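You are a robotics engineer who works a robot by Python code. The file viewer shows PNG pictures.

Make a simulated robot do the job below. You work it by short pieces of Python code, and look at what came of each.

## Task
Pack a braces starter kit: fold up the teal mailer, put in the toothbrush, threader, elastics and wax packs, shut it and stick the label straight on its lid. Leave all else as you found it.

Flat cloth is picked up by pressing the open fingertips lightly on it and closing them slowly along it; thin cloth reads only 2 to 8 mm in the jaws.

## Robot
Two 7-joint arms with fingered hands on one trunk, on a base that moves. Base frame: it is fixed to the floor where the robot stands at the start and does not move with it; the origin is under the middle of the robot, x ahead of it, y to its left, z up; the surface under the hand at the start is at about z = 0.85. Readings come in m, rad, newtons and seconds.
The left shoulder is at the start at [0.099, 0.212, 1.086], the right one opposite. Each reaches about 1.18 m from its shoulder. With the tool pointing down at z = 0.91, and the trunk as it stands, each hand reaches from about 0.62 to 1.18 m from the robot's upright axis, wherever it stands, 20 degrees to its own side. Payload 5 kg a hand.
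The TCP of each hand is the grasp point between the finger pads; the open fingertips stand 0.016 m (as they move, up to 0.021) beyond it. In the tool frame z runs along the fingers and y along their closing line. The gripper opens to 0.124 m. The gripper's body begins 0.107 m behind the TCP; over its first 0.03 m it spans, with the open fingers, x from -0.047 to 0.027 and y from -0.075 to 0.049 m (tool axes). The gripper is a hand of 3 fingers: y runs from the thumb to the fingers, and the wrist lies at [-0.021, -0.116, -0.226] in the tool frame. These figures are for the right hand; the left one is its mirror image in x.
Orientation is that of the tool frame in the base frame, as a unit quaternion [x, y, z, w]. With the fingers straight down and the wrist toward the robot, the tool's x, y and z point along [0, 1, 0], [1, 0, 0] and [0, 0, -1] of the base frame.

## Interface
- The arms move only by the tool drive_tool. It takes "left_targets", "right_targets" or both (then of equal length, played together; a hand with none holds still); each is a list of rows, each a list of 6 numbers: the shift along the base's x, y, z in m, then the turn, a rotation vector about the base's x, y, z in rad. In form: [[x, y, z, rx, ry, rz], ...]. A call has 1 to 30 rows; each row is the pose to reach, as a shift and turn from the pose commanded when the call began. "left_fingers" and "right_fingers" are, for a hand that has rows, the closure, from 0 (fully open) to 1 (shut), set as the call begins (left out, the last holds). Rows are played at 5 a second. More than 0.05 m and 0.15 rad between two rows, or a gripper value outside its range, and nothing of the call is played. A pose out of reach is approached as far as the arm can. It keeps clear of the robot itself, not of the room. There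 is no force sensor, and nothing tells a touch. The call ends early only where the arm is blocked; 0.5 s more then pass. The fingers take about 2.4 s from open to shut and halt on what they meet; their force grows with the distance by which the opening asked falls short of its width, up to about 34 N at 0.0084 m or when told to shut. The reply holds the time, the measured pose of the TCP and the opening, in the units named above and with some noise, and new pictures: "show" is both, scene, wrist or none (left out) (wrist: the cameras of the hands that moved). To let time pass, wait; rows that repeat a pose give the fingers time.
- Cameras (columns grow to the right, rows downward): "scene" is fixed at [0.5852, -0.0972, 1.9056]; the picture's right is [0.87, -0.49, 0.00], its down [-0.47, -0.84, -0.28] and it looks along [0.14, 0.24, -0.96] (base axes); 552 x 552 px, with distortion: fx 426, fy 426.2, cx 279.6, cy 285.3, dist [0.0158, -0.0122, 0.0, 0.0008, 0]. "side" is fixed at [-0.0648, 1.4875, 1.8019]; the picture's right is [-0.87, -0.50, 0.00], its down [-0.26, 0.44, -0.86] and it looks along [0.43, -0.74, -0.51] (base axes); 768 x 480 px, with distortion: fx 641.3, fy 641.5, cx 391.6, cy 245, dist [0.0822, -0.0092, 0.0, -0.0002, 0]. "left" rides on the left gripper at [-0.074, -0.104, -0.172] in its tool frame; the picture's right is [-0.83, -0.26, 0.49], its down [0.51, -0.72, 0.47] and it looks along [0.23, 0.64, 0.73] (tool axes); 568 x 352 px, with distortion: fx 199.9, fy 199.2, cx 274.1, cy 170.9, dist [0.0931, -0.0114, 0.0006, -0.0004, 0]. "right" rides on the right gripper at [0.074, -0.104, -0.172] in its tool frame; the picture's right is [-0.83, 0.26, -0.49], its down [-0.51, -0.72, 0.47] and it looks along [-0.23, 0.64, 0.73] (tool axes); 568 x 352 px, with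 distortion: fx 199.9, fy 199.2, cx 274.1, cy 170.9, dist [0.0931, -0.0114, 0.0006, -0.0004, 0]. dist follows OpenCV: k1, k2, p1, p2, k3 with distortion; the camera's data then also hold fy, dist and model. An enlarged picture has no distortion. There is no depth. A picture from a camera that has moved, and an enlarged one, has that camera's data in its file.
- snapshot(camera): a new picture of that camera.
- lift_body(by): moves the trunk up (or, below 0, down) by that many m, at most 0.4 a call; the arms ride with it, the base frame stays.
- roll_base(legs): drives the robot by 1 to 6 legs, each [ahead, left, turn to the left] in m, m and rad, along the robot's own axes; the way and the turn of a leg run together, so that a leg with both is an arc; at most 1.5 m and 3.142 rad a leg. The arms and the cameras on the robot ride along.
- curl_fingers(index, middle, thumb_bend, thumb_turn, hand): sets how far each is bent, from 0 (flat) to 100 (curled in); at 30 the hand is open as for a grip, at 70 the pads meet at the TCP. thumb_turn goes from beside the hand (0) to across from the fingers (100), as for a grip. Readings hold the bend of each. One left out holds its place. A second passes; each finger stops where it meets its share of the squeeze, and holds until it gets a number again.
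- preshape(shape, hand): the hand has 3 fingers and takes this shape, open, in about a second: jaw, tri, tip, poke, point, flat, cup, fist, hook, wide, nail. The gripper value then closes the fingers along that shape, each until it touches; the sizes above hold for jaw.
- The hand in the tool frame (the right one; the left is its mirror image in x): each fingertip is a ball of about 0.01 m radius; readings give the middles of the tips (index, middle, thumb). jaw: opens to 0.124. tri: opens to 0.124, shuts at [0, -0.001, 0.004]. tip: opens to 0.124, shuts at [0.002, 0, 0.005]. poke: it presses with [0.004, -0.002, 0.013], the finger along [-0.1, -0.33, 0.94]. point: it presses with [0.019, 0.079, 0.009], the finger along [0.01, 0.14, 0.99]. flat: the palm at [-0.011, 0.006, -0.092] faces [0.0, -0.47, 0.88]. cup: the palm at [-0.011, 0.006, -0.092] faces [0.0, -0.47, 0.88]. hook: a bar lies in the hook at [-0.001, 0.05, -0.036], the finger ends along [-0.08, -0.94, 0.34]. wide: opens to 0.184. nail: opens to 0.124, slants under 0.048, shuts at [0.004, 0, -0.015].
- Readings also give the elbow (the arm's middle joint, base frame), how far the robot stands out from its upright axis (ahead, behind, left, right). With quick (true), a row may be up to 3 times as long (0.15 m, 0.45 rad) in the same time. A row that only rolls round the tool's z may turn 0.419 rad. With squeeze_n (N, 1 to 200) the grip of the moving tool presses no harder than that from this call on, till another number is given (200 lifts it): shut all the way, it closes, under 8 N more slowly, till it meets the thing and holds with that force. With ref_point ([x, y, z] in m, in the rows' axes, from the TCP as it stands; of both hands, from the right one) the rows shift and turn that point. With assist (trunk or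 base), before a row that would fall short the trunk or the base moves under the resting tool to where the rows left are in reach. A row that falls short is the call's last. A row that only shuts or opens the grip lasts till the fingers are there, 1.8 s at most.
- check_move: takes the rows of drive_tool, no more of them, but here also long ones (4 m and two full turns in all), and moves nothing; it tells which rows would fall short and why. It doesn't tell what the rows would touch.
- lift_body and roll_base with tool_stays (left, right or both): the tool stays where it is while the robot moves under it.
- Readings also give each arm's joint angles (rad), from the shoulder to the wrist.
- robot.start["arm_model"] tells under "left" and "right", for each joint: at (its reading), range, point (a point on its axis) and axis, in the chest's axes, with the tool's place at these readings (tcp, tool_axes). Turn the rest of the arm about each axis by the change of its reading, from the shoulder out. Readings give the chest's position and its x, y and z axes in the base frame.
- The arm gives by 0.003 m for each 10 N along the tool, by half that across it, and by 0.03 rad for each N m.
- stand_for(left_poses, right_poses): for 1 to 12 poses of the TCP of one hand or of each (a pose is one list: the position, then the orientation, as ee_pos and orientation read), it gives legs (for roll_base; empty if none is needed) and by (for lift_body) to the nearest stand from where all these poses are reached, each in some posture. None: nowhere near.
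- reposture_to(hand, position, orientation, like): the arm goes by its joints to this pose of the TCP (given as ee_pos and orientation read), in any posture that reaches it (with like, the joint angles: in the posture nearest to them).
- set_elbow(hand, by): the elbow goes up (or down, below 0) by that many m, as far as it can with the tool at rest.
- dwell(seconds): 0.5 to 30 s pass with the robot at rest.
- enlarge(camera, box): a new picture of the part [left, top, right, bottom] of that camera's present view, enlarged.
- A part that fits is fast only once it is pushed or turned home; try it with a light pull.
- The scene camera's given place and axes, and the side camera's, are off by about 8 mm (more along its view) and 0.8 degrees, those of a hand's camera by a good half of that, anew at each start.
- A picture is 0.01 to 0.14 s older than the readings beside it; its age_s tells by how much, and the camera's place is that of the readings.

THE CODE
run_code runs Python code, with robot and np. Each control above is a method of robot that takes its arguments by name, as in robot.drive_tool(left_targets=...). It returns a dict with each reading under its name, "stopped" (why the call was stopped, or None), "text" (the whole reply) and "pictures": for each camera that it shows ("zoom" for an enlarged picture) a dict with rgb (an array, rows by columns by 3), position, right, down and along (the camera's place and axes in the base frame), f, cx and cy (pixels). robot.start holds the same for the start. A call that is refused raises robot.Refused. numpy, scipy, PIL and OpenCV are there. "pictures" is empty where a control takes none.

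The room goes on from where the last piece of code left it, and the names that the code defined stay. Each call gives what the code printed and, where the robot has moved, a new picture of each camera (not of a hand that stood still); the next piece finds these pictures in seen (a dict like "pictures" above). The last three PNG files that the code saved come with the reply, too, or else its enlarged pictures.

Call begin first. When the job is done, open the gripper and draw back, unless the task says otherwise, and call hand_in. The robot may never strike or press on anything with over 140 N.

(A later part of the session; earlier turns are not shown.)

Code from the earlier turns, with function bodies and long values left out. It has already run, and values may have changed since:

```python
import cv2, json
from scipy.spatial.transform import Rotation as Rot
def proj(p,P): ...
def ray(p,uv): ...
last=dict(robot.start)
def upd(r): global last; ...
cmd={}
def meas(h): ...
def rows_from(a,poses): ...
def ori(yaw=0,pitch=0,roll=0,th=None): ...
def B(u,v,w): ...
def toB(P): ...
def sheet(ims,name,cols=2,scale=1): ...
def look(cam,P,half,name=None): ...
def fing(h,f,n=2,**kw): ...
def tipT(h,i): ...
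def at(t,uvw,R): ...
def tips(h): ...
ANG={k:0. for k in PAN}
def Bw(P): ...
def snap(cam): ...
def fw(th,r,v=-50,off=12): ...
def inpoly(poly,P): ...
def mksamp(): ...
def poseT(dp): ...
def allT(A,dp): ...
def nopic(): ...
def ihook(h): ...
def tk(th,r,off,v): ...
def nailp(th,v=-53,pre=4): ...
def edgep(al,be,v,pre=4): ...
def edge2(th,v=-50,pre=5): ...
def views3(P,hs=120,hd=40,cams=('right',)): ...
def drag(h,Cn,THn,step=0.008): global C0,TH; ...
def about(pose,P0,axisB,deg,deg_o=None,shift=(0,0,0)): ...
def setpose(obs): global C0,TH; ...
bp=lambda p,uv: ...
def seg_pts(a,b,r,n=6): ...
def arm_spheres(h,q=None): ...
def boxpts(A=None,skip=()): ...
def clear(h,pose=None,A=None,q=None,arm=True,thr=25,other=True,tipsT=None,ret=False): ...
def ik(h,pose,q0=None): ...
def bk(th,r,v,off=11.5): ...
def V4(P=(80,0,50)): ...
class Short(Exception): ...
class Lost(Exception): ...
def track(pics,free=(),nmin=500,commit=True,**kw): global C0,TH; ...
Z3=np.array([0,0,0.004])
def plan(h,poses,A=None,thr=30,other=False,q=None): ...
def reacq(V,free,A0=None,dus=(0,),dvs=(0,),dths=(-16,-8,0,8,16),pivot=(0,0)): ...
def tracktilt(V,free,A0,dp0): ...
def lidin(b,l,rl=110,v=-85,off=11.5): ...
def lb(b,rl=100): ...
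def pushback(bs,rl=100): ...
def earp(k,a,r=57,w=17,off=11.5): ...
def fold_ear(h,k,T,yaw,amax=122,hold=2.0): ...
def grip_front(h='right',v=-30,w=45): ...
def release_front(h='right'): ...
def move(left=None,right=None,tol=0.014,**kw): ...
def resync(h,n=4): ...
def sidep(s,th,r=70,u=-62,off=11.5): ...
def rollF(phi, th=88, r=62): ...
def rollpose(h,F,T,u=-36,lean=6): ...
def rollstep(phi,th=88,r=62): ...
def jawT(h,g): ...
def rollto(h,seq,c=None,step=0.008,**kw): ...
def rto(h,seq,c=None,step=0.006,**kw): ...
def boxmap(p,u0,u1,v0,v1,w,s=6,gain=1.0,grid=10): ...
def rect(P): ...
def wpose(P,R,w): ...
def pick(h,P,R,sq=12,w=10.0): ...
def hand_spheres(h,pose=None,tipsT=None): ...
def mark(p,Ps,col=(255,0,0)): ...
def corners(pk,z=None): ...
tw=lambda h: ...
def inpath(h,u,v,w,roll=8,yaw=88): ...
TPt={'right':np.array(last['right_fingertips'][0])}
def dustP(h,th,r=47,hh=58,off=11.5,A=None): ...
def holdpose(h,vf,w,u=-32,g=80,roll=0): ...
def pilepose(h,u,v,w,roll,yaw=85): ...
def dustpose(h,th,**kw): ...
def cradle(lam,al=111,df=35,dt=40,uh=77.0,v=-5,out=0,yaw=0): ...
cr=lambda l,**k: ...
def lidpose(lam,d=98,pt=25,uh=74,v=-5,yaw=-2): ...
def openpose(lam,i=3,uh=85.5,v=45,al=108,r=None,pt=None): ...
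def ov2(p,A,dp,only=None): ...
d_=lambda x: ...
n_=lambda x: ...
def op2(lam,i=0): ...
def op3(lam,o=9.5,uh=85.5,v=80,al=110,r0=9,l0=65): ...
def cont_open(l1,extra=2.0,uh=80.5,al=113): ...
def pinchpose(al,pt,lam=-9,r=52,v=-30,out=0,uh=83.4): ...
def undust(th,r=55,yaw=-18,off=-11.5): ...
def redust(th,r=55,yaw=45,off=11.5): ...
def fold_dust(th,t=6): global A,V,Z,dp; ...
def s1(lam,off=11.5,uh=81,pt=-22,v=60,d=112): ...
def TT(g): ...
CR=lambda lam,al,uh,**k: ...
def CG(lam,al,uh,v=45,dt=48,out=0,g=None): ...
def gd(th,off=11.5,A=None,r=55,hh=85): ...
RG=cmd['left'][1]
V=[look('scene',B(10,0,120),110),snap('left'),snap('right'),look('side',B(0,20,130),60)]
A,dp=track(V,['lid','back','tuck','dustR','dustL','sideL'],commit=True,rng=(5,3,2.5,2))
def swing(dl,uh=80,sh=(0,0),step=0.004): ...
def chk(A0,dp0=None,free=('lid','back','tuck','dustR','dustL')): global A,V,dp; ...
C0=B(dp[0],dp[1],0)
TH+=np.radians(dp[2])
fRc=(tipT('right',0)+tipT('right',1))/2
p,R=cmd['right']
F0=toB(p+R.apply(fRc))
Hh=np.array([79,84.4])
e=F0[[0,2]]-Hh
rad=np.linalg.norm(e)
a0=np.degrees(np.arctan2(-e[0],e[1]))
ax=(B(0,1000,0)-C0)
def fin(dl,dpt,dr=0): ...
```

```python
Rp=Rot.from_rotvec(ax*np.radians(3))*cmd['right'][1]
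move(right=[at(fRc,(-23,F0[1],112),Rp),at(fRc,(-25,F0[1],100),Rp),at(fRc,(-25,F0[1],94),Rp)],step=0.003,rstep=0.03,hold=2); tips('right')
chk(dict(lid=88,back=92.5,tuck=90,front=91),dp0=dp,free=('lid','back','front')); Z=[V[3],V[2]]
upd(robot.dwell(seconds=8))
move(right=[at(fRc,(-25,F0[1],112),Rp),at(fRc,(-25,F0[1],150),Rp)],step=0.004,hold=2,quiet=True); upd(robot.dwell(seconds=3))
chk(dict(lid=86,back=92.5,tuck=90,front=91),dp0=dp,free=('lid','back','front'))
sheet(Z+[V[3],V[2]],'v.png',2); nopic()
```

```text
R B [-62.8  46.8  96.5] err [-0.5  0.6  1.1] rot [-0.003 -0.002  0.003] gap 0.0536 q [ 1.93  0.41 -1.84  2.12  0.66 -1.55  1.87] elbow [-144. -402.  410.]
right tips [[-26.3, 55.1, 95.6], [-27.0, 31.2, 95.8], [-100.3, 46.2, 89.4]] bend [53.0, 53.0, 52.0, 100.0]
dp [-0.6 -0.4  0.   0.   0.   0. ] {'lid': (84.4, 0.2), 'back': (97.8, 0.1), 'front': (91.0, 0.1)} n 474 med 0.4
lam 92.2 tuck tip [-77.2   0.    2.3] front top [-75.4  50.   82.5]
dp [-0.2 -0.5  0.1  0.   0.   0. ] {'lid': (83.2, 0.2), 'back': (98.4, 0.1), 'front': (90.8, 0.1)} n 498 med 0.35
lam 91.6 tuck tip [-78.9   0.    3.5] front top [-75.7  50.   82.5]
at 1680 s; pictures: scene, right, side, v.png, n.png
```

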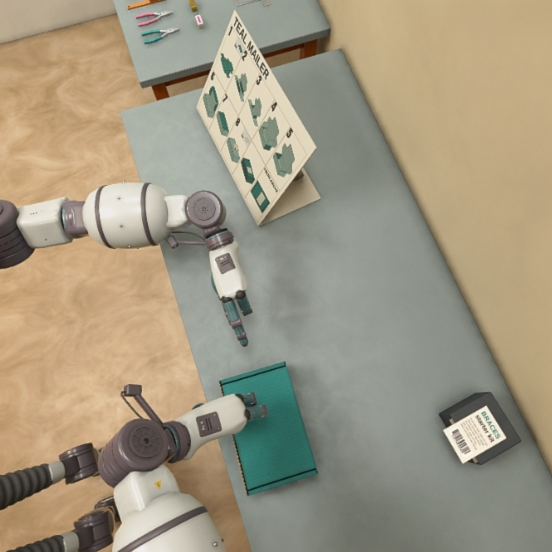

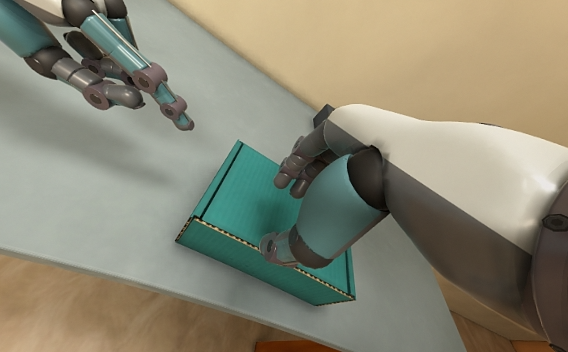

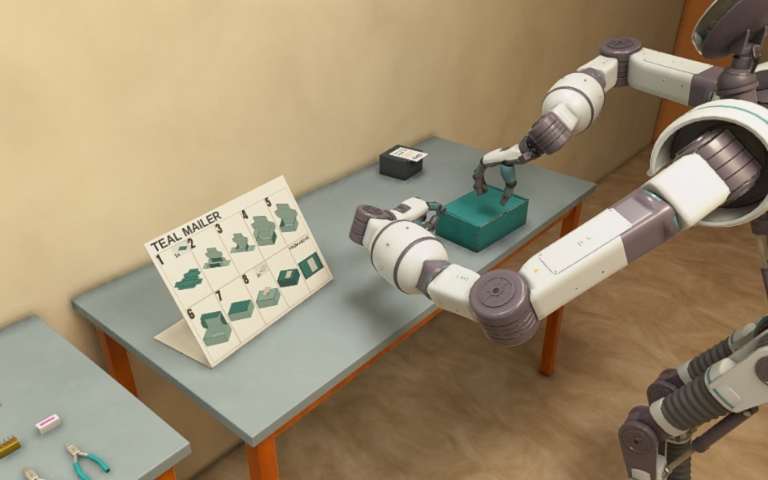

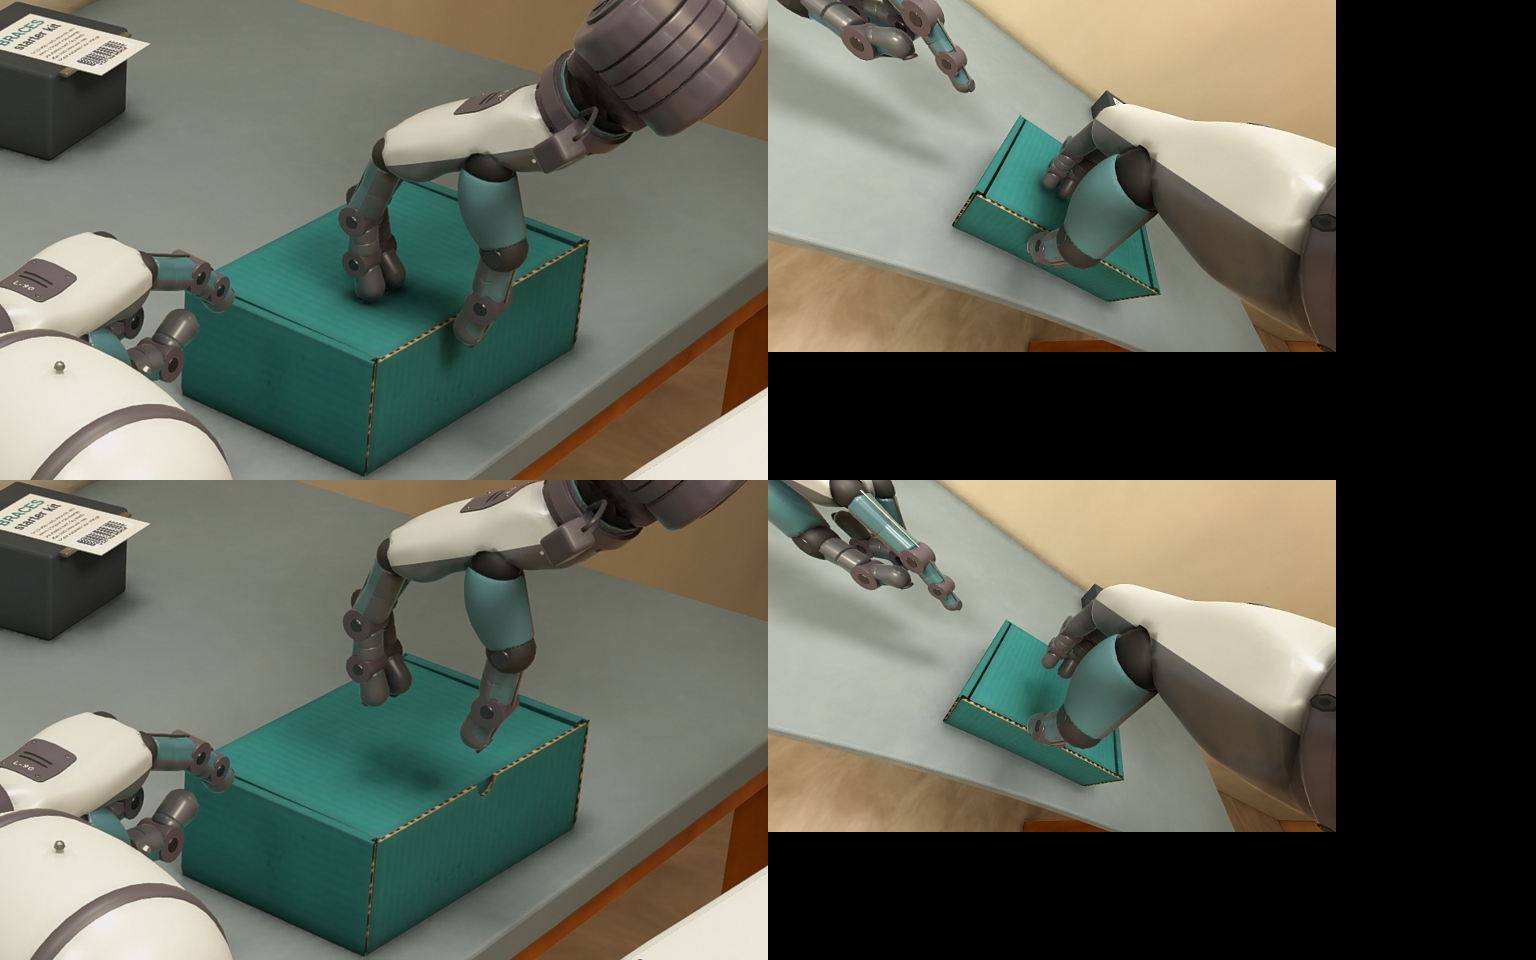

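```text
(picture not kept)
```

```python
C0=B(dp[0],dp[1],0); TH+=np.radians(dp[2]); ANG.update(back=92.5,lid=88.5,tuck=89,front=91,dustL=90,dustR=89)
move(left=at(Z3,(-60,300,200),ori(-70,30,0)),right=at(Z3,(-60,-190,260),ori(0,15,0)),step=0.02,rstep=0.06,quiet=True)
upd(robot.dwell(seconds=30))
V=[look('scene',B(0,0,85),75),snap('left'),snap('right'),look('side',B(0,0,60),50)]
A,dp=track(V,['lid','back','front'],commit=False,rng=(4,3,2.5,2))
sheet(V,'v.png',2)
PL=np.array([0.94,-0.36,0.93])
L1=look('scene',PL,50); L2=look('side',PL,35); L3=look('right',PL,40)
sheet([L1,L2,L3],'w.png',2); nopic()
```

```text
dp [ 0.7 -1.4 -0.1  0.   0.   0. ] {'lid': (90.1, 0.8), 'back': (92.3, 0.6), 'front': (90.3, 0.1)} n 405 med 0.51
at 1713 s; pictures: scene, right, left, side, v.png, w.png, n.png
```

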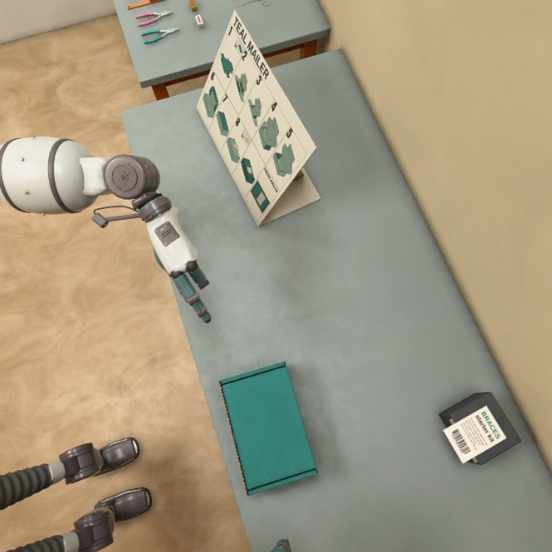

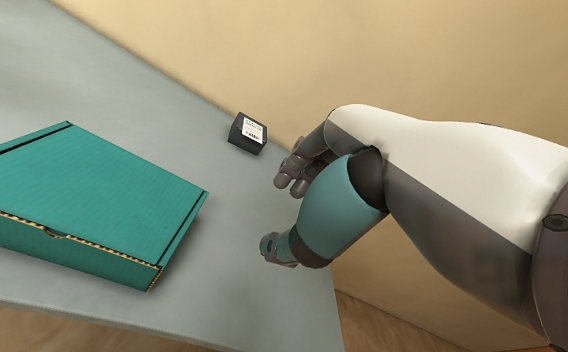

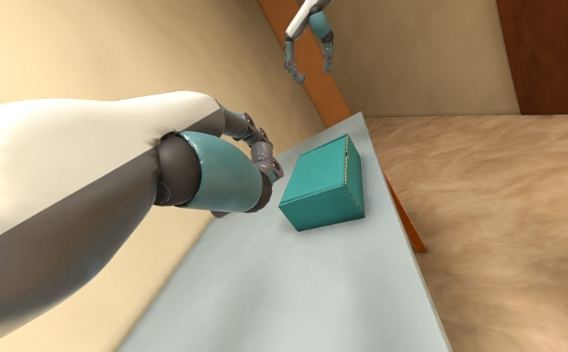

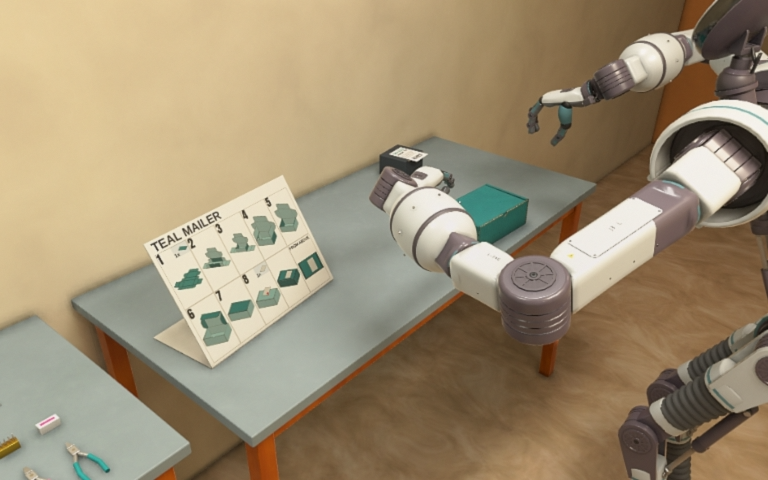

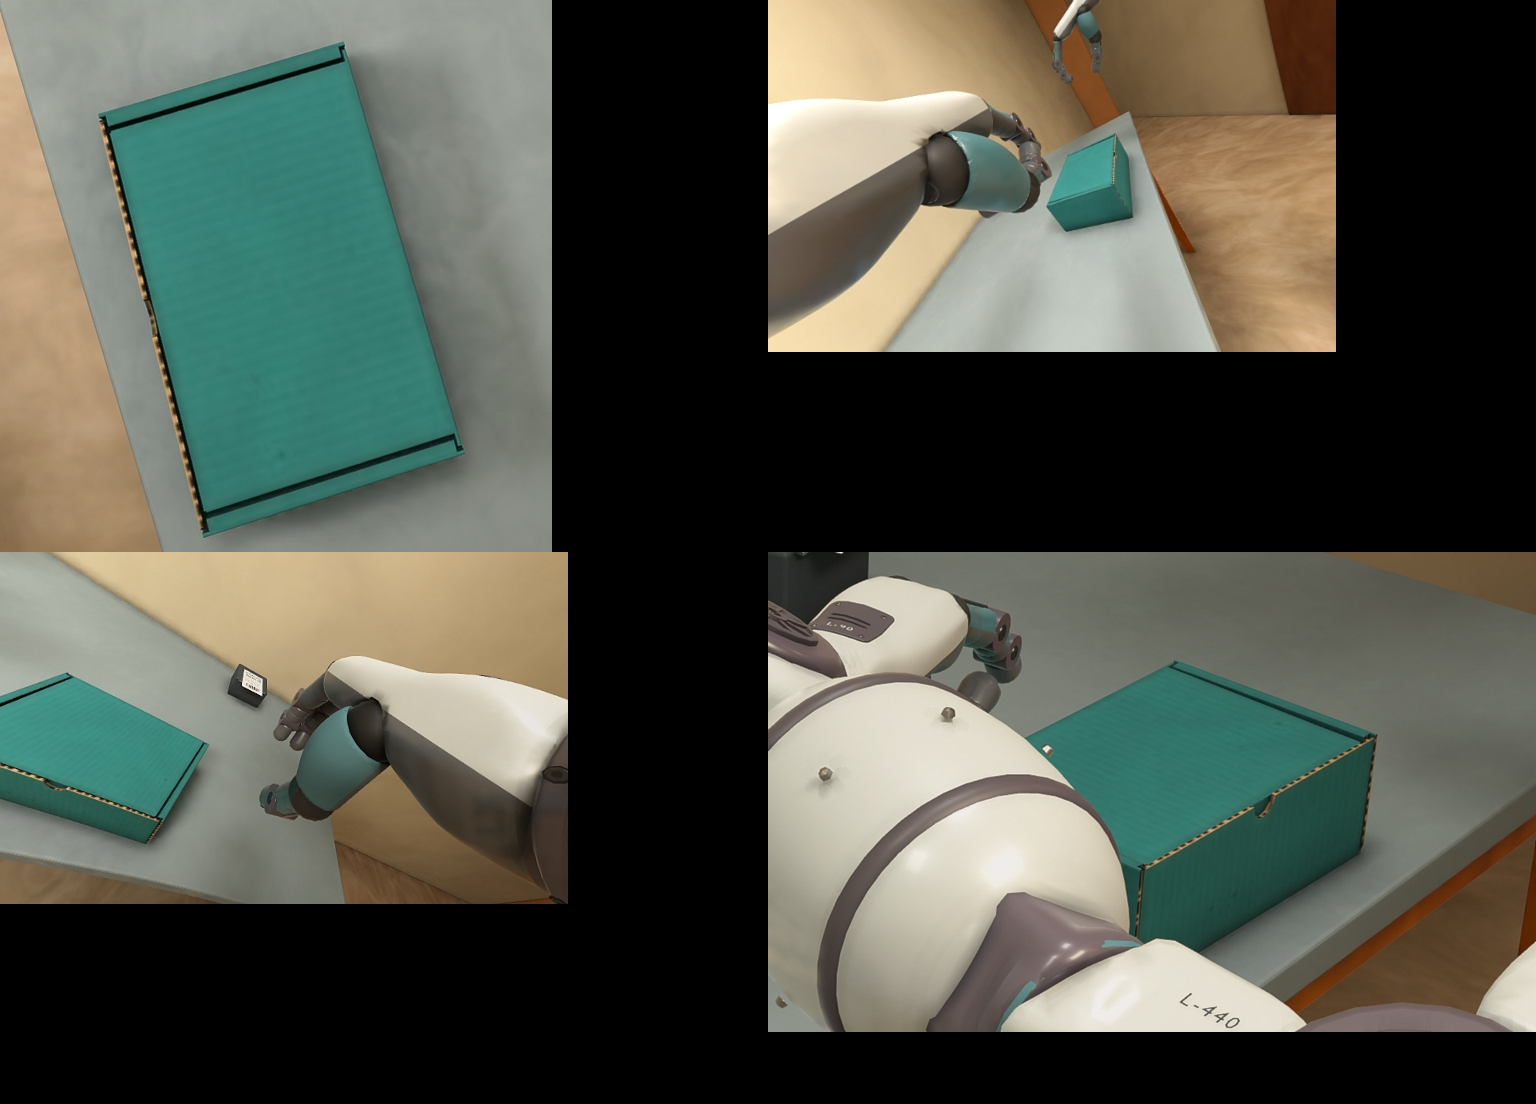

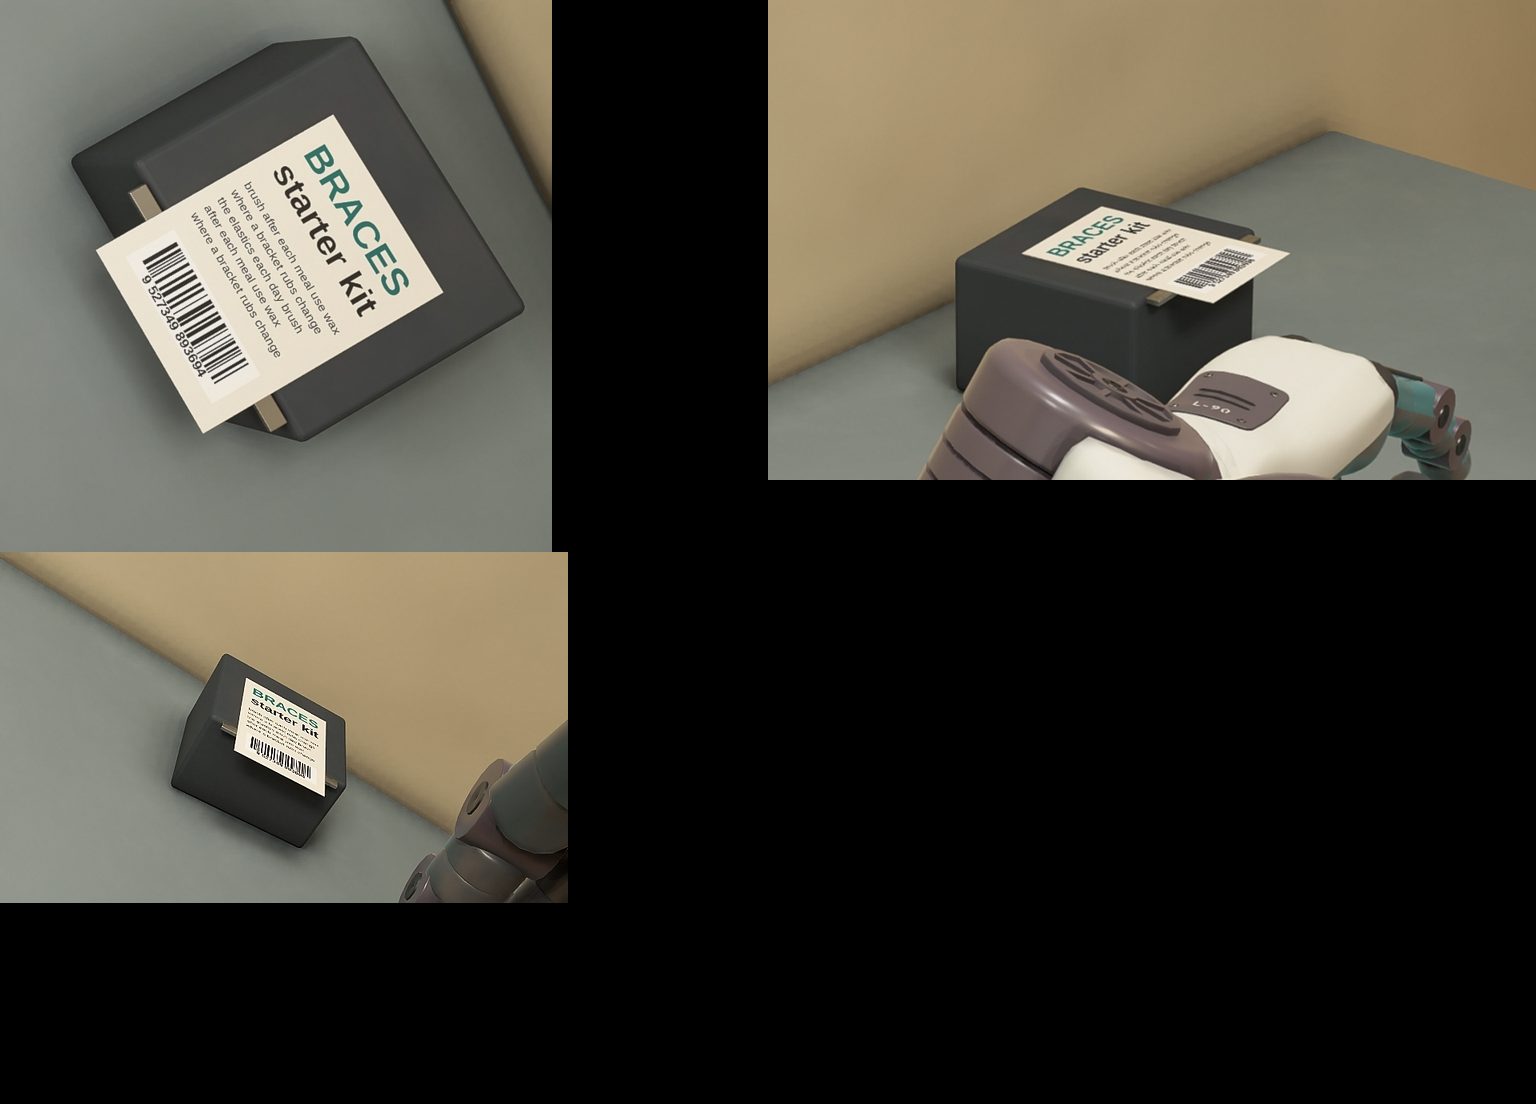

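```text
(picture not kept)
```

```python
C0=B(dp[0],dp[1],0); TH+=np.radians(dp[2])
px={'FL':[(334,115),(254,253),(246,126)],'FR':[(443,292),(333,207),(326,172)],'NR':[(203,433),(521,253),(325,245)],'NL':[(96,249),(443,302),(234,197)]}
def tri3(ps,uvs):
    f=lambda X:np.concatenate([(proj(p,X[None])[0]-np.array(u))/p['f']*np.linalg.norm(X-p['position']) for p,u in zip(ps,uvs)])
    from scipy.optimize import least_squares
    r=least_squares(f,PL.copy()); return r.x,np.round(r.fun*1000,1)
LC={}
for k,u in px.items():
    LC[k],res=tri3([L1,L2,L3],u); print(k,np.round(LC[k],4),res)
print('width',np.linalg.norm(LC['FL']-LC['FR']),np.linalg.norm(LC['NL']-LC['NR']),'len',np.linalg.norm(LC['FL']-LC['NL']),np.linalg.norm(LC['FR']-LC['NR']))
a=(LC['FL']+LC['FR']-LC['NL']-LC['NR']); print('yaw',np.degrees(np.arctan2(a[1],a[0])))
for n,u in dict(barL=[(131,190),(381,299),(222,175)],barR=[(272,432),(492,238),(337,236)]).items(): print(n,tri3([L1,L2,L3],u))
sheet([look('side',np.array([0.81,0.46,0.92]),40),look('scene',np.array([0.81,0.46,0.92]),40)],'w.png',2)
```

```text
FL [ 0.9981 -0.3243  0.9248] [ 0.8  1.8  0.   0.2 -2.  -1. ]
FR [ 0.9945 -0.4004  0.9237] [ 1.   2.4  0.4  0.8 -2.8 -1.8]
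NR [ 0.8807 -0.3945  0.9246] [ 0.9  2.   0.5  0.5 -2.6 -1.5]
NL [ 0.8848 -0.3181  0.9249] [ 1.   1.6  0.4  0.3 -2.1 -1. ]
width 0.0762502878392449 0.07644390083129454 len 0.11345498340184312 0.11395257096119724
yaw -3.061868669230417
barL (array([ 0.912 , -0.3077,  0.9227]), array([ 2.4,  1.3,  2.4,  1.8, -2.5, -2.3]))
barR (array([ 0.9047, -0.4079,  0.9229]), array([ 0.7,  1.9,  0.3,  0.6, -2.2, -1.5]))
at 1713 s; pictures: w.png
```

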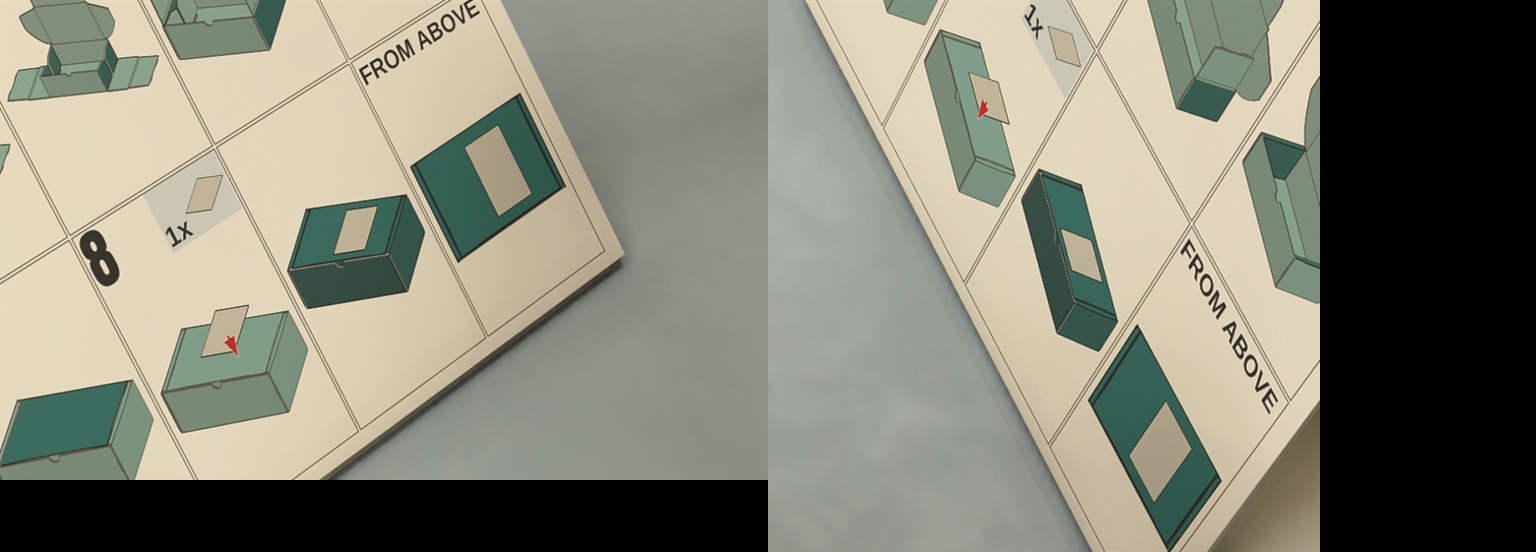

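```python
Zs=look('side',np.array([0.81,0.46,0.92]),40)
from scipy.optimize import least_squares
# zoom tighter on the top view
c,vv=ray(Zs,[(490,177)]); Pc_=c+vv[0]*np.linalg.norm(np.array([0.81,0.40,0.92])-c)
Zt=look('side',Pc_,12)
im=np.asarray(Zt['rgb']).astype(np.uint8)
uvb=proj(Zt,c+ray(Zs,[(411,167),(520,94),(565,186),(458,261)])[1]*1.5); print(np.round(uvb))
Hm=cv2.getPerspectiveTransform(uvb.astype(np.float32),np.float32([[50,50],[50+240*3,50],[50+240*3,50+160*3],[50,50+160*3]]))
rect_=cv2.warpPerspective(im,Hm,(820,580))
sheet([im,rect_],'w.png',2)
```

```text
[[192. 221.]
 [478.  29.]
 [597. 271.]
 [315. 469.]]
at 1713 s; pictures: w.png
```

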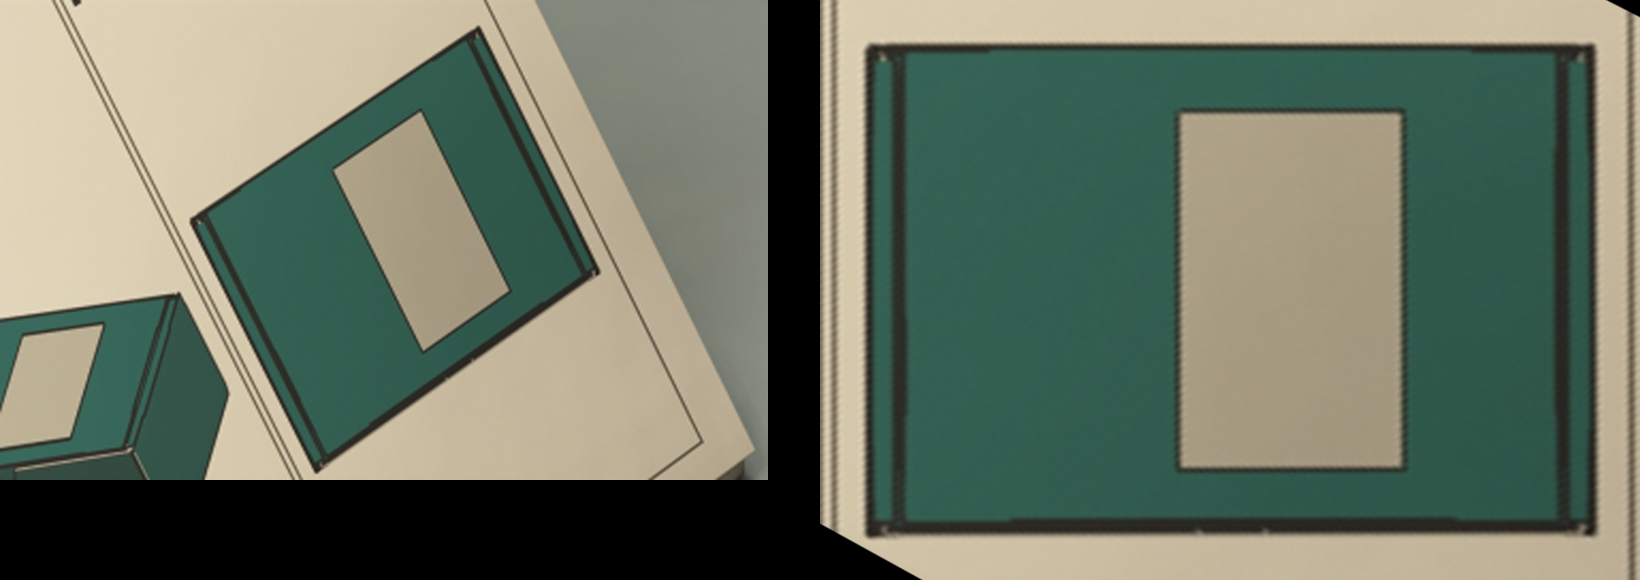

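```python
LN=(LC['NL']+LC['NR'])/2; LF=(LC['FL']+LC['FR'])/2; lyaw=np.arctan2(*(LF-LN)[1::-1]); LN[2]=0.9245
ex=np.array([np.cos(lyaw),np.sin(lyaw),0]); ey=np.array([-ex[1],ex[0],0]); ez=np.array([0,0,1.])
RLb=ori(0,58,0,th=lyaw)
def lp(s,h,R=None,t=0): 
    R=RLb if R is None else R
    return (LN+ex*s/1000+ez*h/1000+ey*t/1000-R.apply(np.array([-0.002,0,0.004])),R)
Wl=[lp(-200,190,ori(0,35,0,th=lyaw)),lp(-90,70),lp(-45,8),lp(17,0),lp(30,50),lp(20,130)]
plan('right',Wl,thr=45,other=True)
print(robot.check_move(right_targets=rows_from(cmd['right'],Wl))['text'][:300])
```

```text
0 [ 2.04  0.95 -1.78  1.97  0.26 -0.88  1.51] 0.0 right clear: 
1 [ 1.7   0.75 -1.77  1.58 -0.67 -0.87  2.15] 0.0 right clear: 
2 [ 1.64  0.63 -1.78  1.34 -0.79 -0.82  2.3 ] 0.0 right clear: cam-sideR:9 cam-back:12 cam-ebR:12 cam-topR:13 cam-inR:14 cam-lid:14 cam-dustR:16 index-disp:28 middle-disp:29 thumb-table:36 drum-table:43
3 [ 1.64  0.5  -1.77  1.09 -0.86 -0.73  2.42] 0.0 right clear: thumb-disp:-4 index-disp:14 middle-disp:14 thumb-table:28 drum-table:35
4 [ 1.7   0.52 -1.76  1.12 -0.77 -0.69  2.35] 0.0 right clear: thumb-disp:3
5 [ 1.81  0.59 -1.78  1.27 -0.6  -0.7   2.2 ] 0.0 right clear: 
every row is in reach
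right fingertips at the last pose, as now bent (base frame): [[0.924, -0.348, 1.085], [0.923, -0.372, 1.084], [0.883, -0.354, 1.022]]
at 1713 s; pictures: scene, side
```

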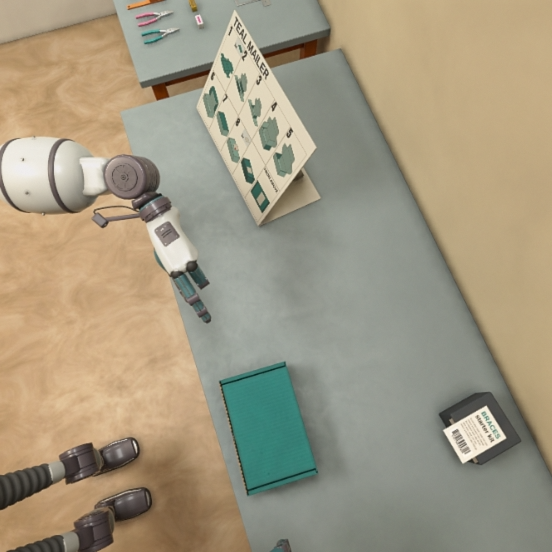

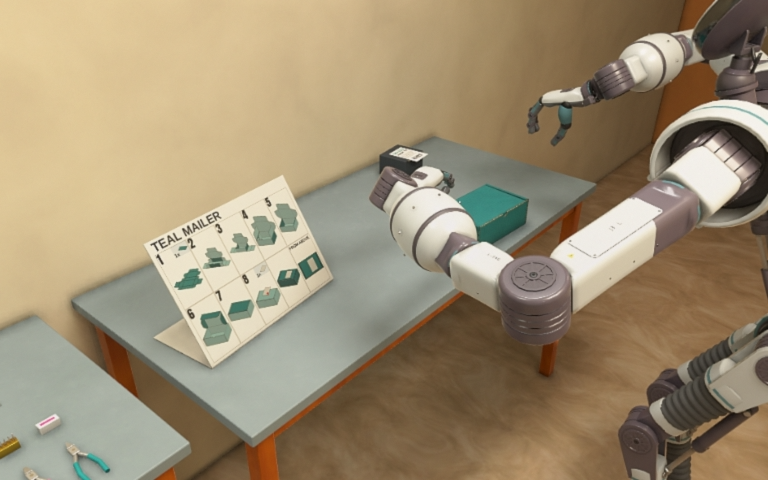

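```python
fing('right',0.79,4)
Wl=[lp(-200,190,ori(0,35,0,th=lyaw)),lp(-60,120),lp(-25,60)]
plan('right',Wl+[lp(-10,20),lp(-10,0),lp(15,0)],thr=45,other=True)
move(right=Wl,step=0.02,rstep=0.06,hold=2); tips('right')
Lr=look('right',LN+ex*0.05,70); Ls_=look('side',LN,35); Lc=look('scene',LN+ex*0.04,50)
def marks(p,P):
    im=np.asarray(p['rgb']).astype(np.uint8).copy()
    for a in proj(p,np.array(P)): cv2.drawMarker(im,(int(round(a[0])),int(round(a[1]))),(255,0,0),0,9,1)
    return im
sheet([marks(p,list(LC.values())) for p in (Lr,Ls_,Lc,snap('right'))],'w.png',2); nopic()
```

```text
0 [ 2.04  0.95 -1.78  1.97  0.26 -0.88  1.51] 0.0 right clear: 
1 [ 1.74  0.74 -1.71  1.54 -0.59 -0.8   2.08] 0.0 right clear: 
2 [ 1.67  0.64 -1.71  1.35 -0.72 -0.76  2.21] 0.0 right clear: thumb-disp:35
3 [ 1.63  0.58 -1.71  1.24 -0.81 -0.75  2.3 ] 0.0 right clear: thumb-disp:8 index-disp:22 middle-disp:23 cam-sideR:44
4 [ 1.61  0.57 -1.72  1.2  -0.85 -0.75  2.34] 0.0 right clear: index-disp:3 middle-disp:4 thumb-disp:7 drum-table:35 thumb-table:40 cam-sideR:43 drum-sideR:45
5 [ 1.61  0.51 -1.71  1.1  -0.87 -0.71  2.39] 0.0 right clear: thumb-disp:-4 index-disp:4 middle-disp:6 drum-table:35 thumb-table:40
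R B [ 346.9 -156.8  135.1] err [ 0.8  0.4 -0.5] rot [-0.003 -0.     0.001] gap 0.0249 q [ 1.61  0.64 -1.61  1.35 -0.74 -0.73  2.15] elbow [-213. -503.  296.]
right tips [[361.2, -145.9, 151.0], [365.8, -168.7, 152.5], [337.5, -158.6, 113.0]] bend [61.0, 61.0, 62.0, 100.0]
at 1721 s; pictures: scene, right, side, w.png, n.png
```

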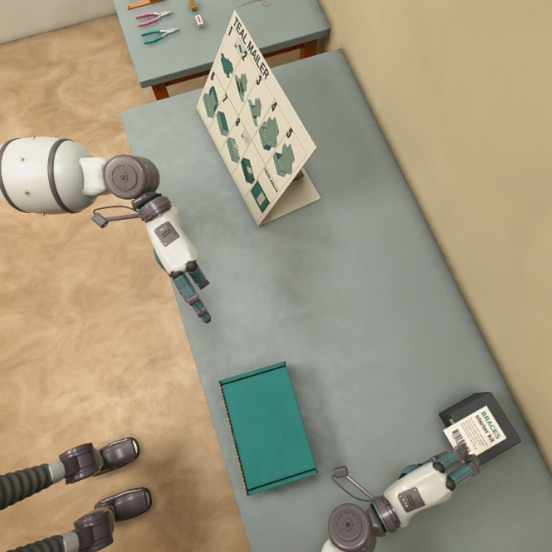

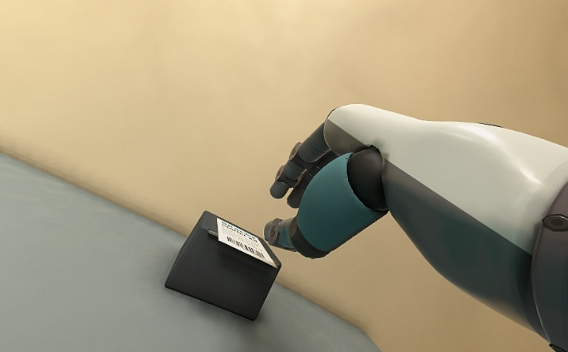

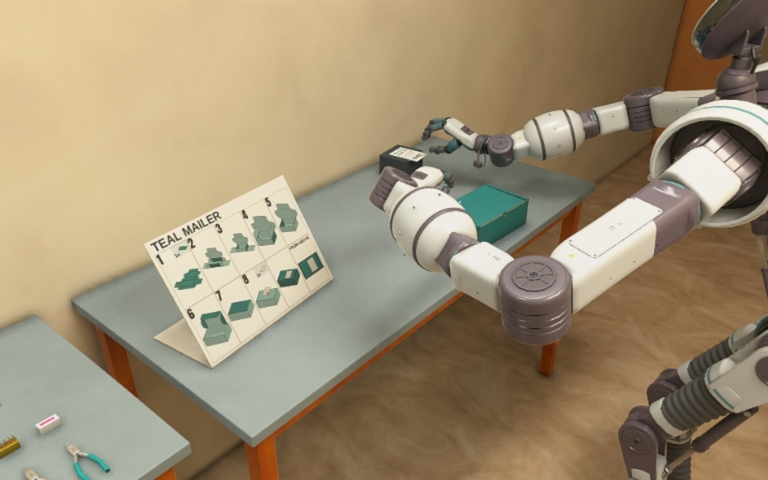

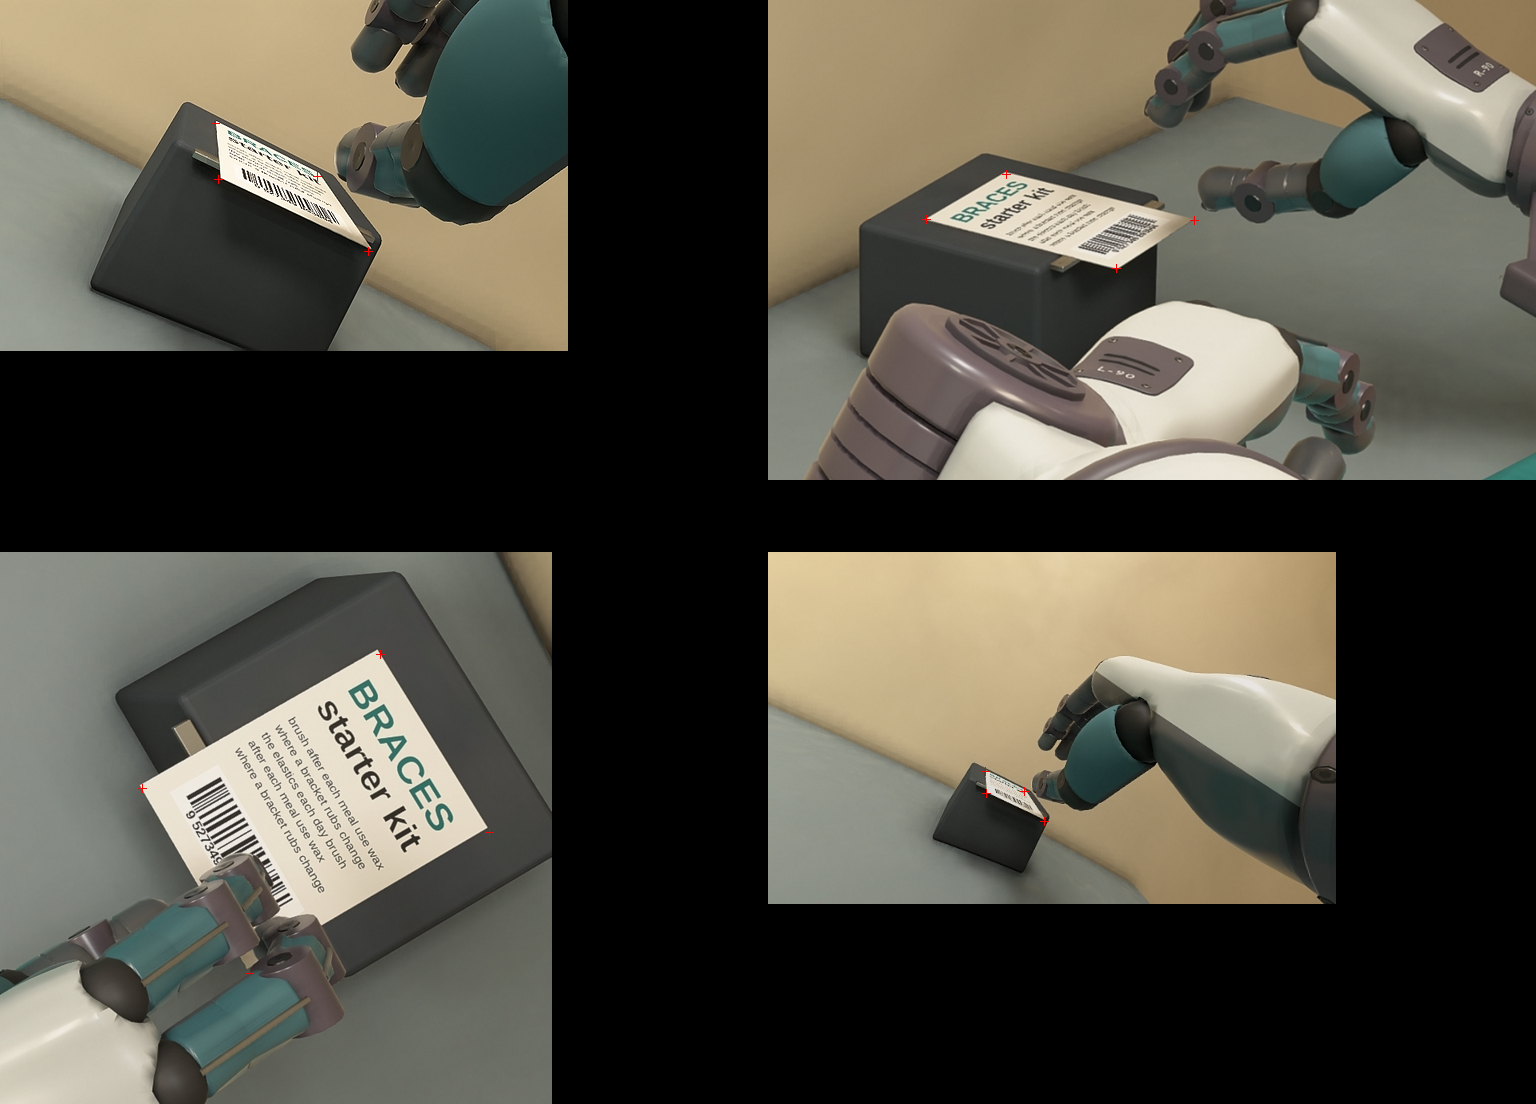

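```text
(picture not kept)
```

```python
LN[2]=0.926
move(right=[lp(-14,30),lp(-12,1)],step=0.008,hold=1,quiet=True)
Z=[look('right',LN+ex*0.02,45)]
move(right=lp(15,1),step=0.004,hold=2); 
def ltips():
    p,R=meas('right'); print([np.round(np.array([ex,ey,ez])@(p+R.apply(tipT('right',i))-LN)*1000,1).tolist() for i in range(3)], last['right_finger_gap'])
ltips()
Z+=[look('side',LN+ex*0.02,22),look('right',LN+ex*0.02,45),look('scene',LN+ex*0.03,40)]
sheet(Z,'w.png',2); nopic()
```

```text
R B [ 387.  -149.5   77.8] err [ 1.5  0.4 -0.3] rot [-0.003 -0.001  0.   ] gap 0.0249 q [ 1.56  0.52 -1.6   1.1  -0.91 -0.67  2.33] elbow [-199. -445.  266.]
[[29.2, 10.2, 18.7], [29.6, -13.1, 20.2], [3.6, 2.1, -19.3]] 0.0249
at 1725 s; pictures: scene, right, side, w.png, n.png
```

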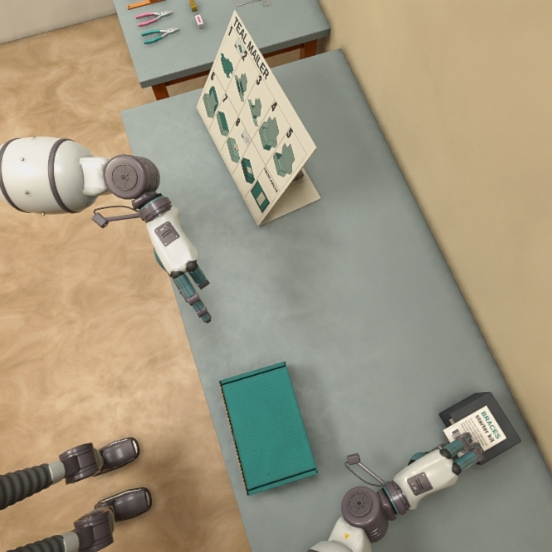

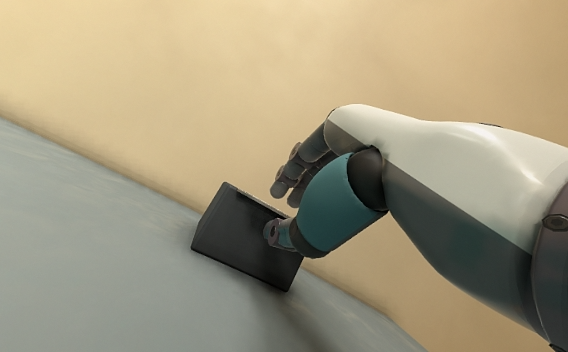

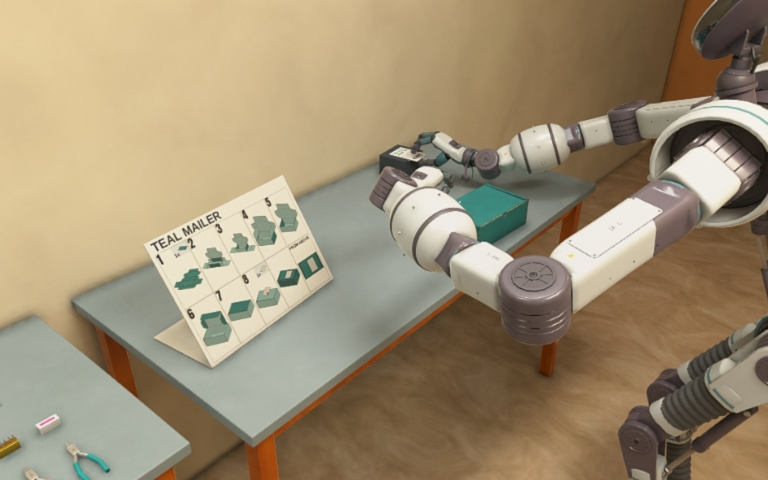

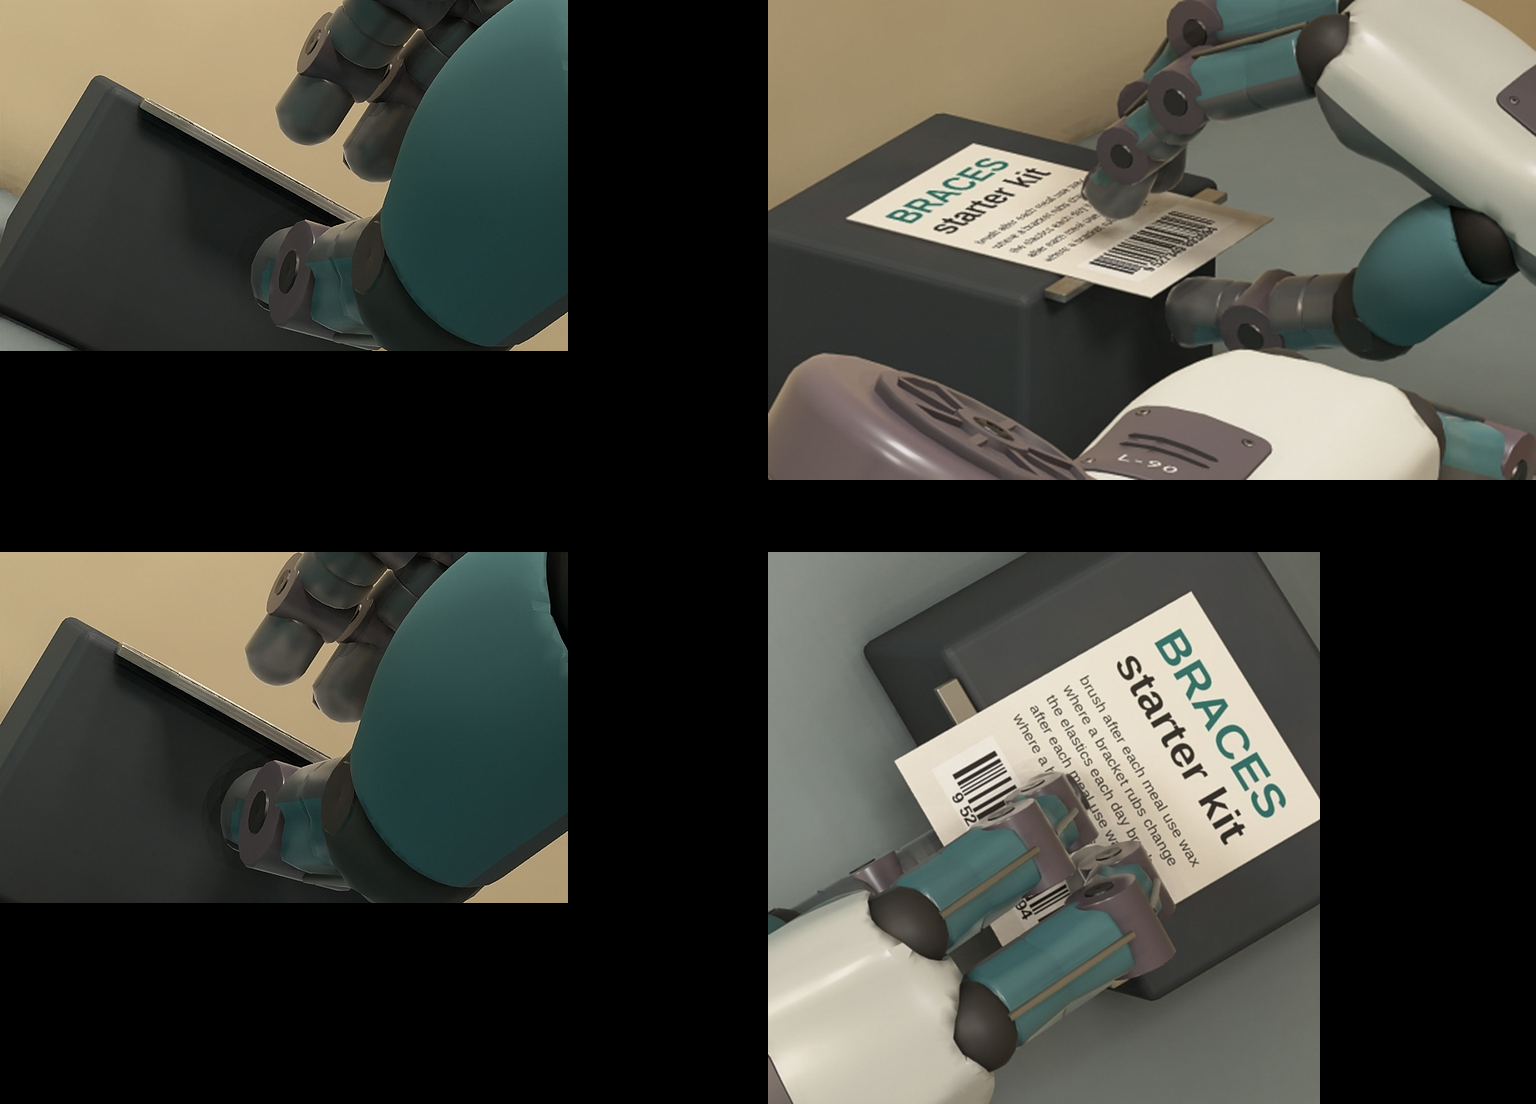

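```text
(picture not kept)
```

```python
move(right=lp(17,1.5),step=0.002,hold=1,quiet=True)
fing('right',0.88,5,squeeze_n=6); ltips()
fing('right',1.0,8,squeeze_n=6); ltips()
Z=[look('side',LN+ex*0.03,24),look('right',LN+ex*0.02,45),look('scene',LN+ex*0.05,45)]
sheet(Z,'w.png',2); nopic()
```

```text
[[27.6, 10.2, 14.5], [27.5, -12.5, 15.6], [8.4, 1.6, -14.7]] 0.0138
[[21.8, 10.4, 11.7], [22.4, -14.3, 10.2], [9.5, 1.6, -6.8]] 0.0033
at 1730 s; pictures: scene, right, side, w.png, n.png
```

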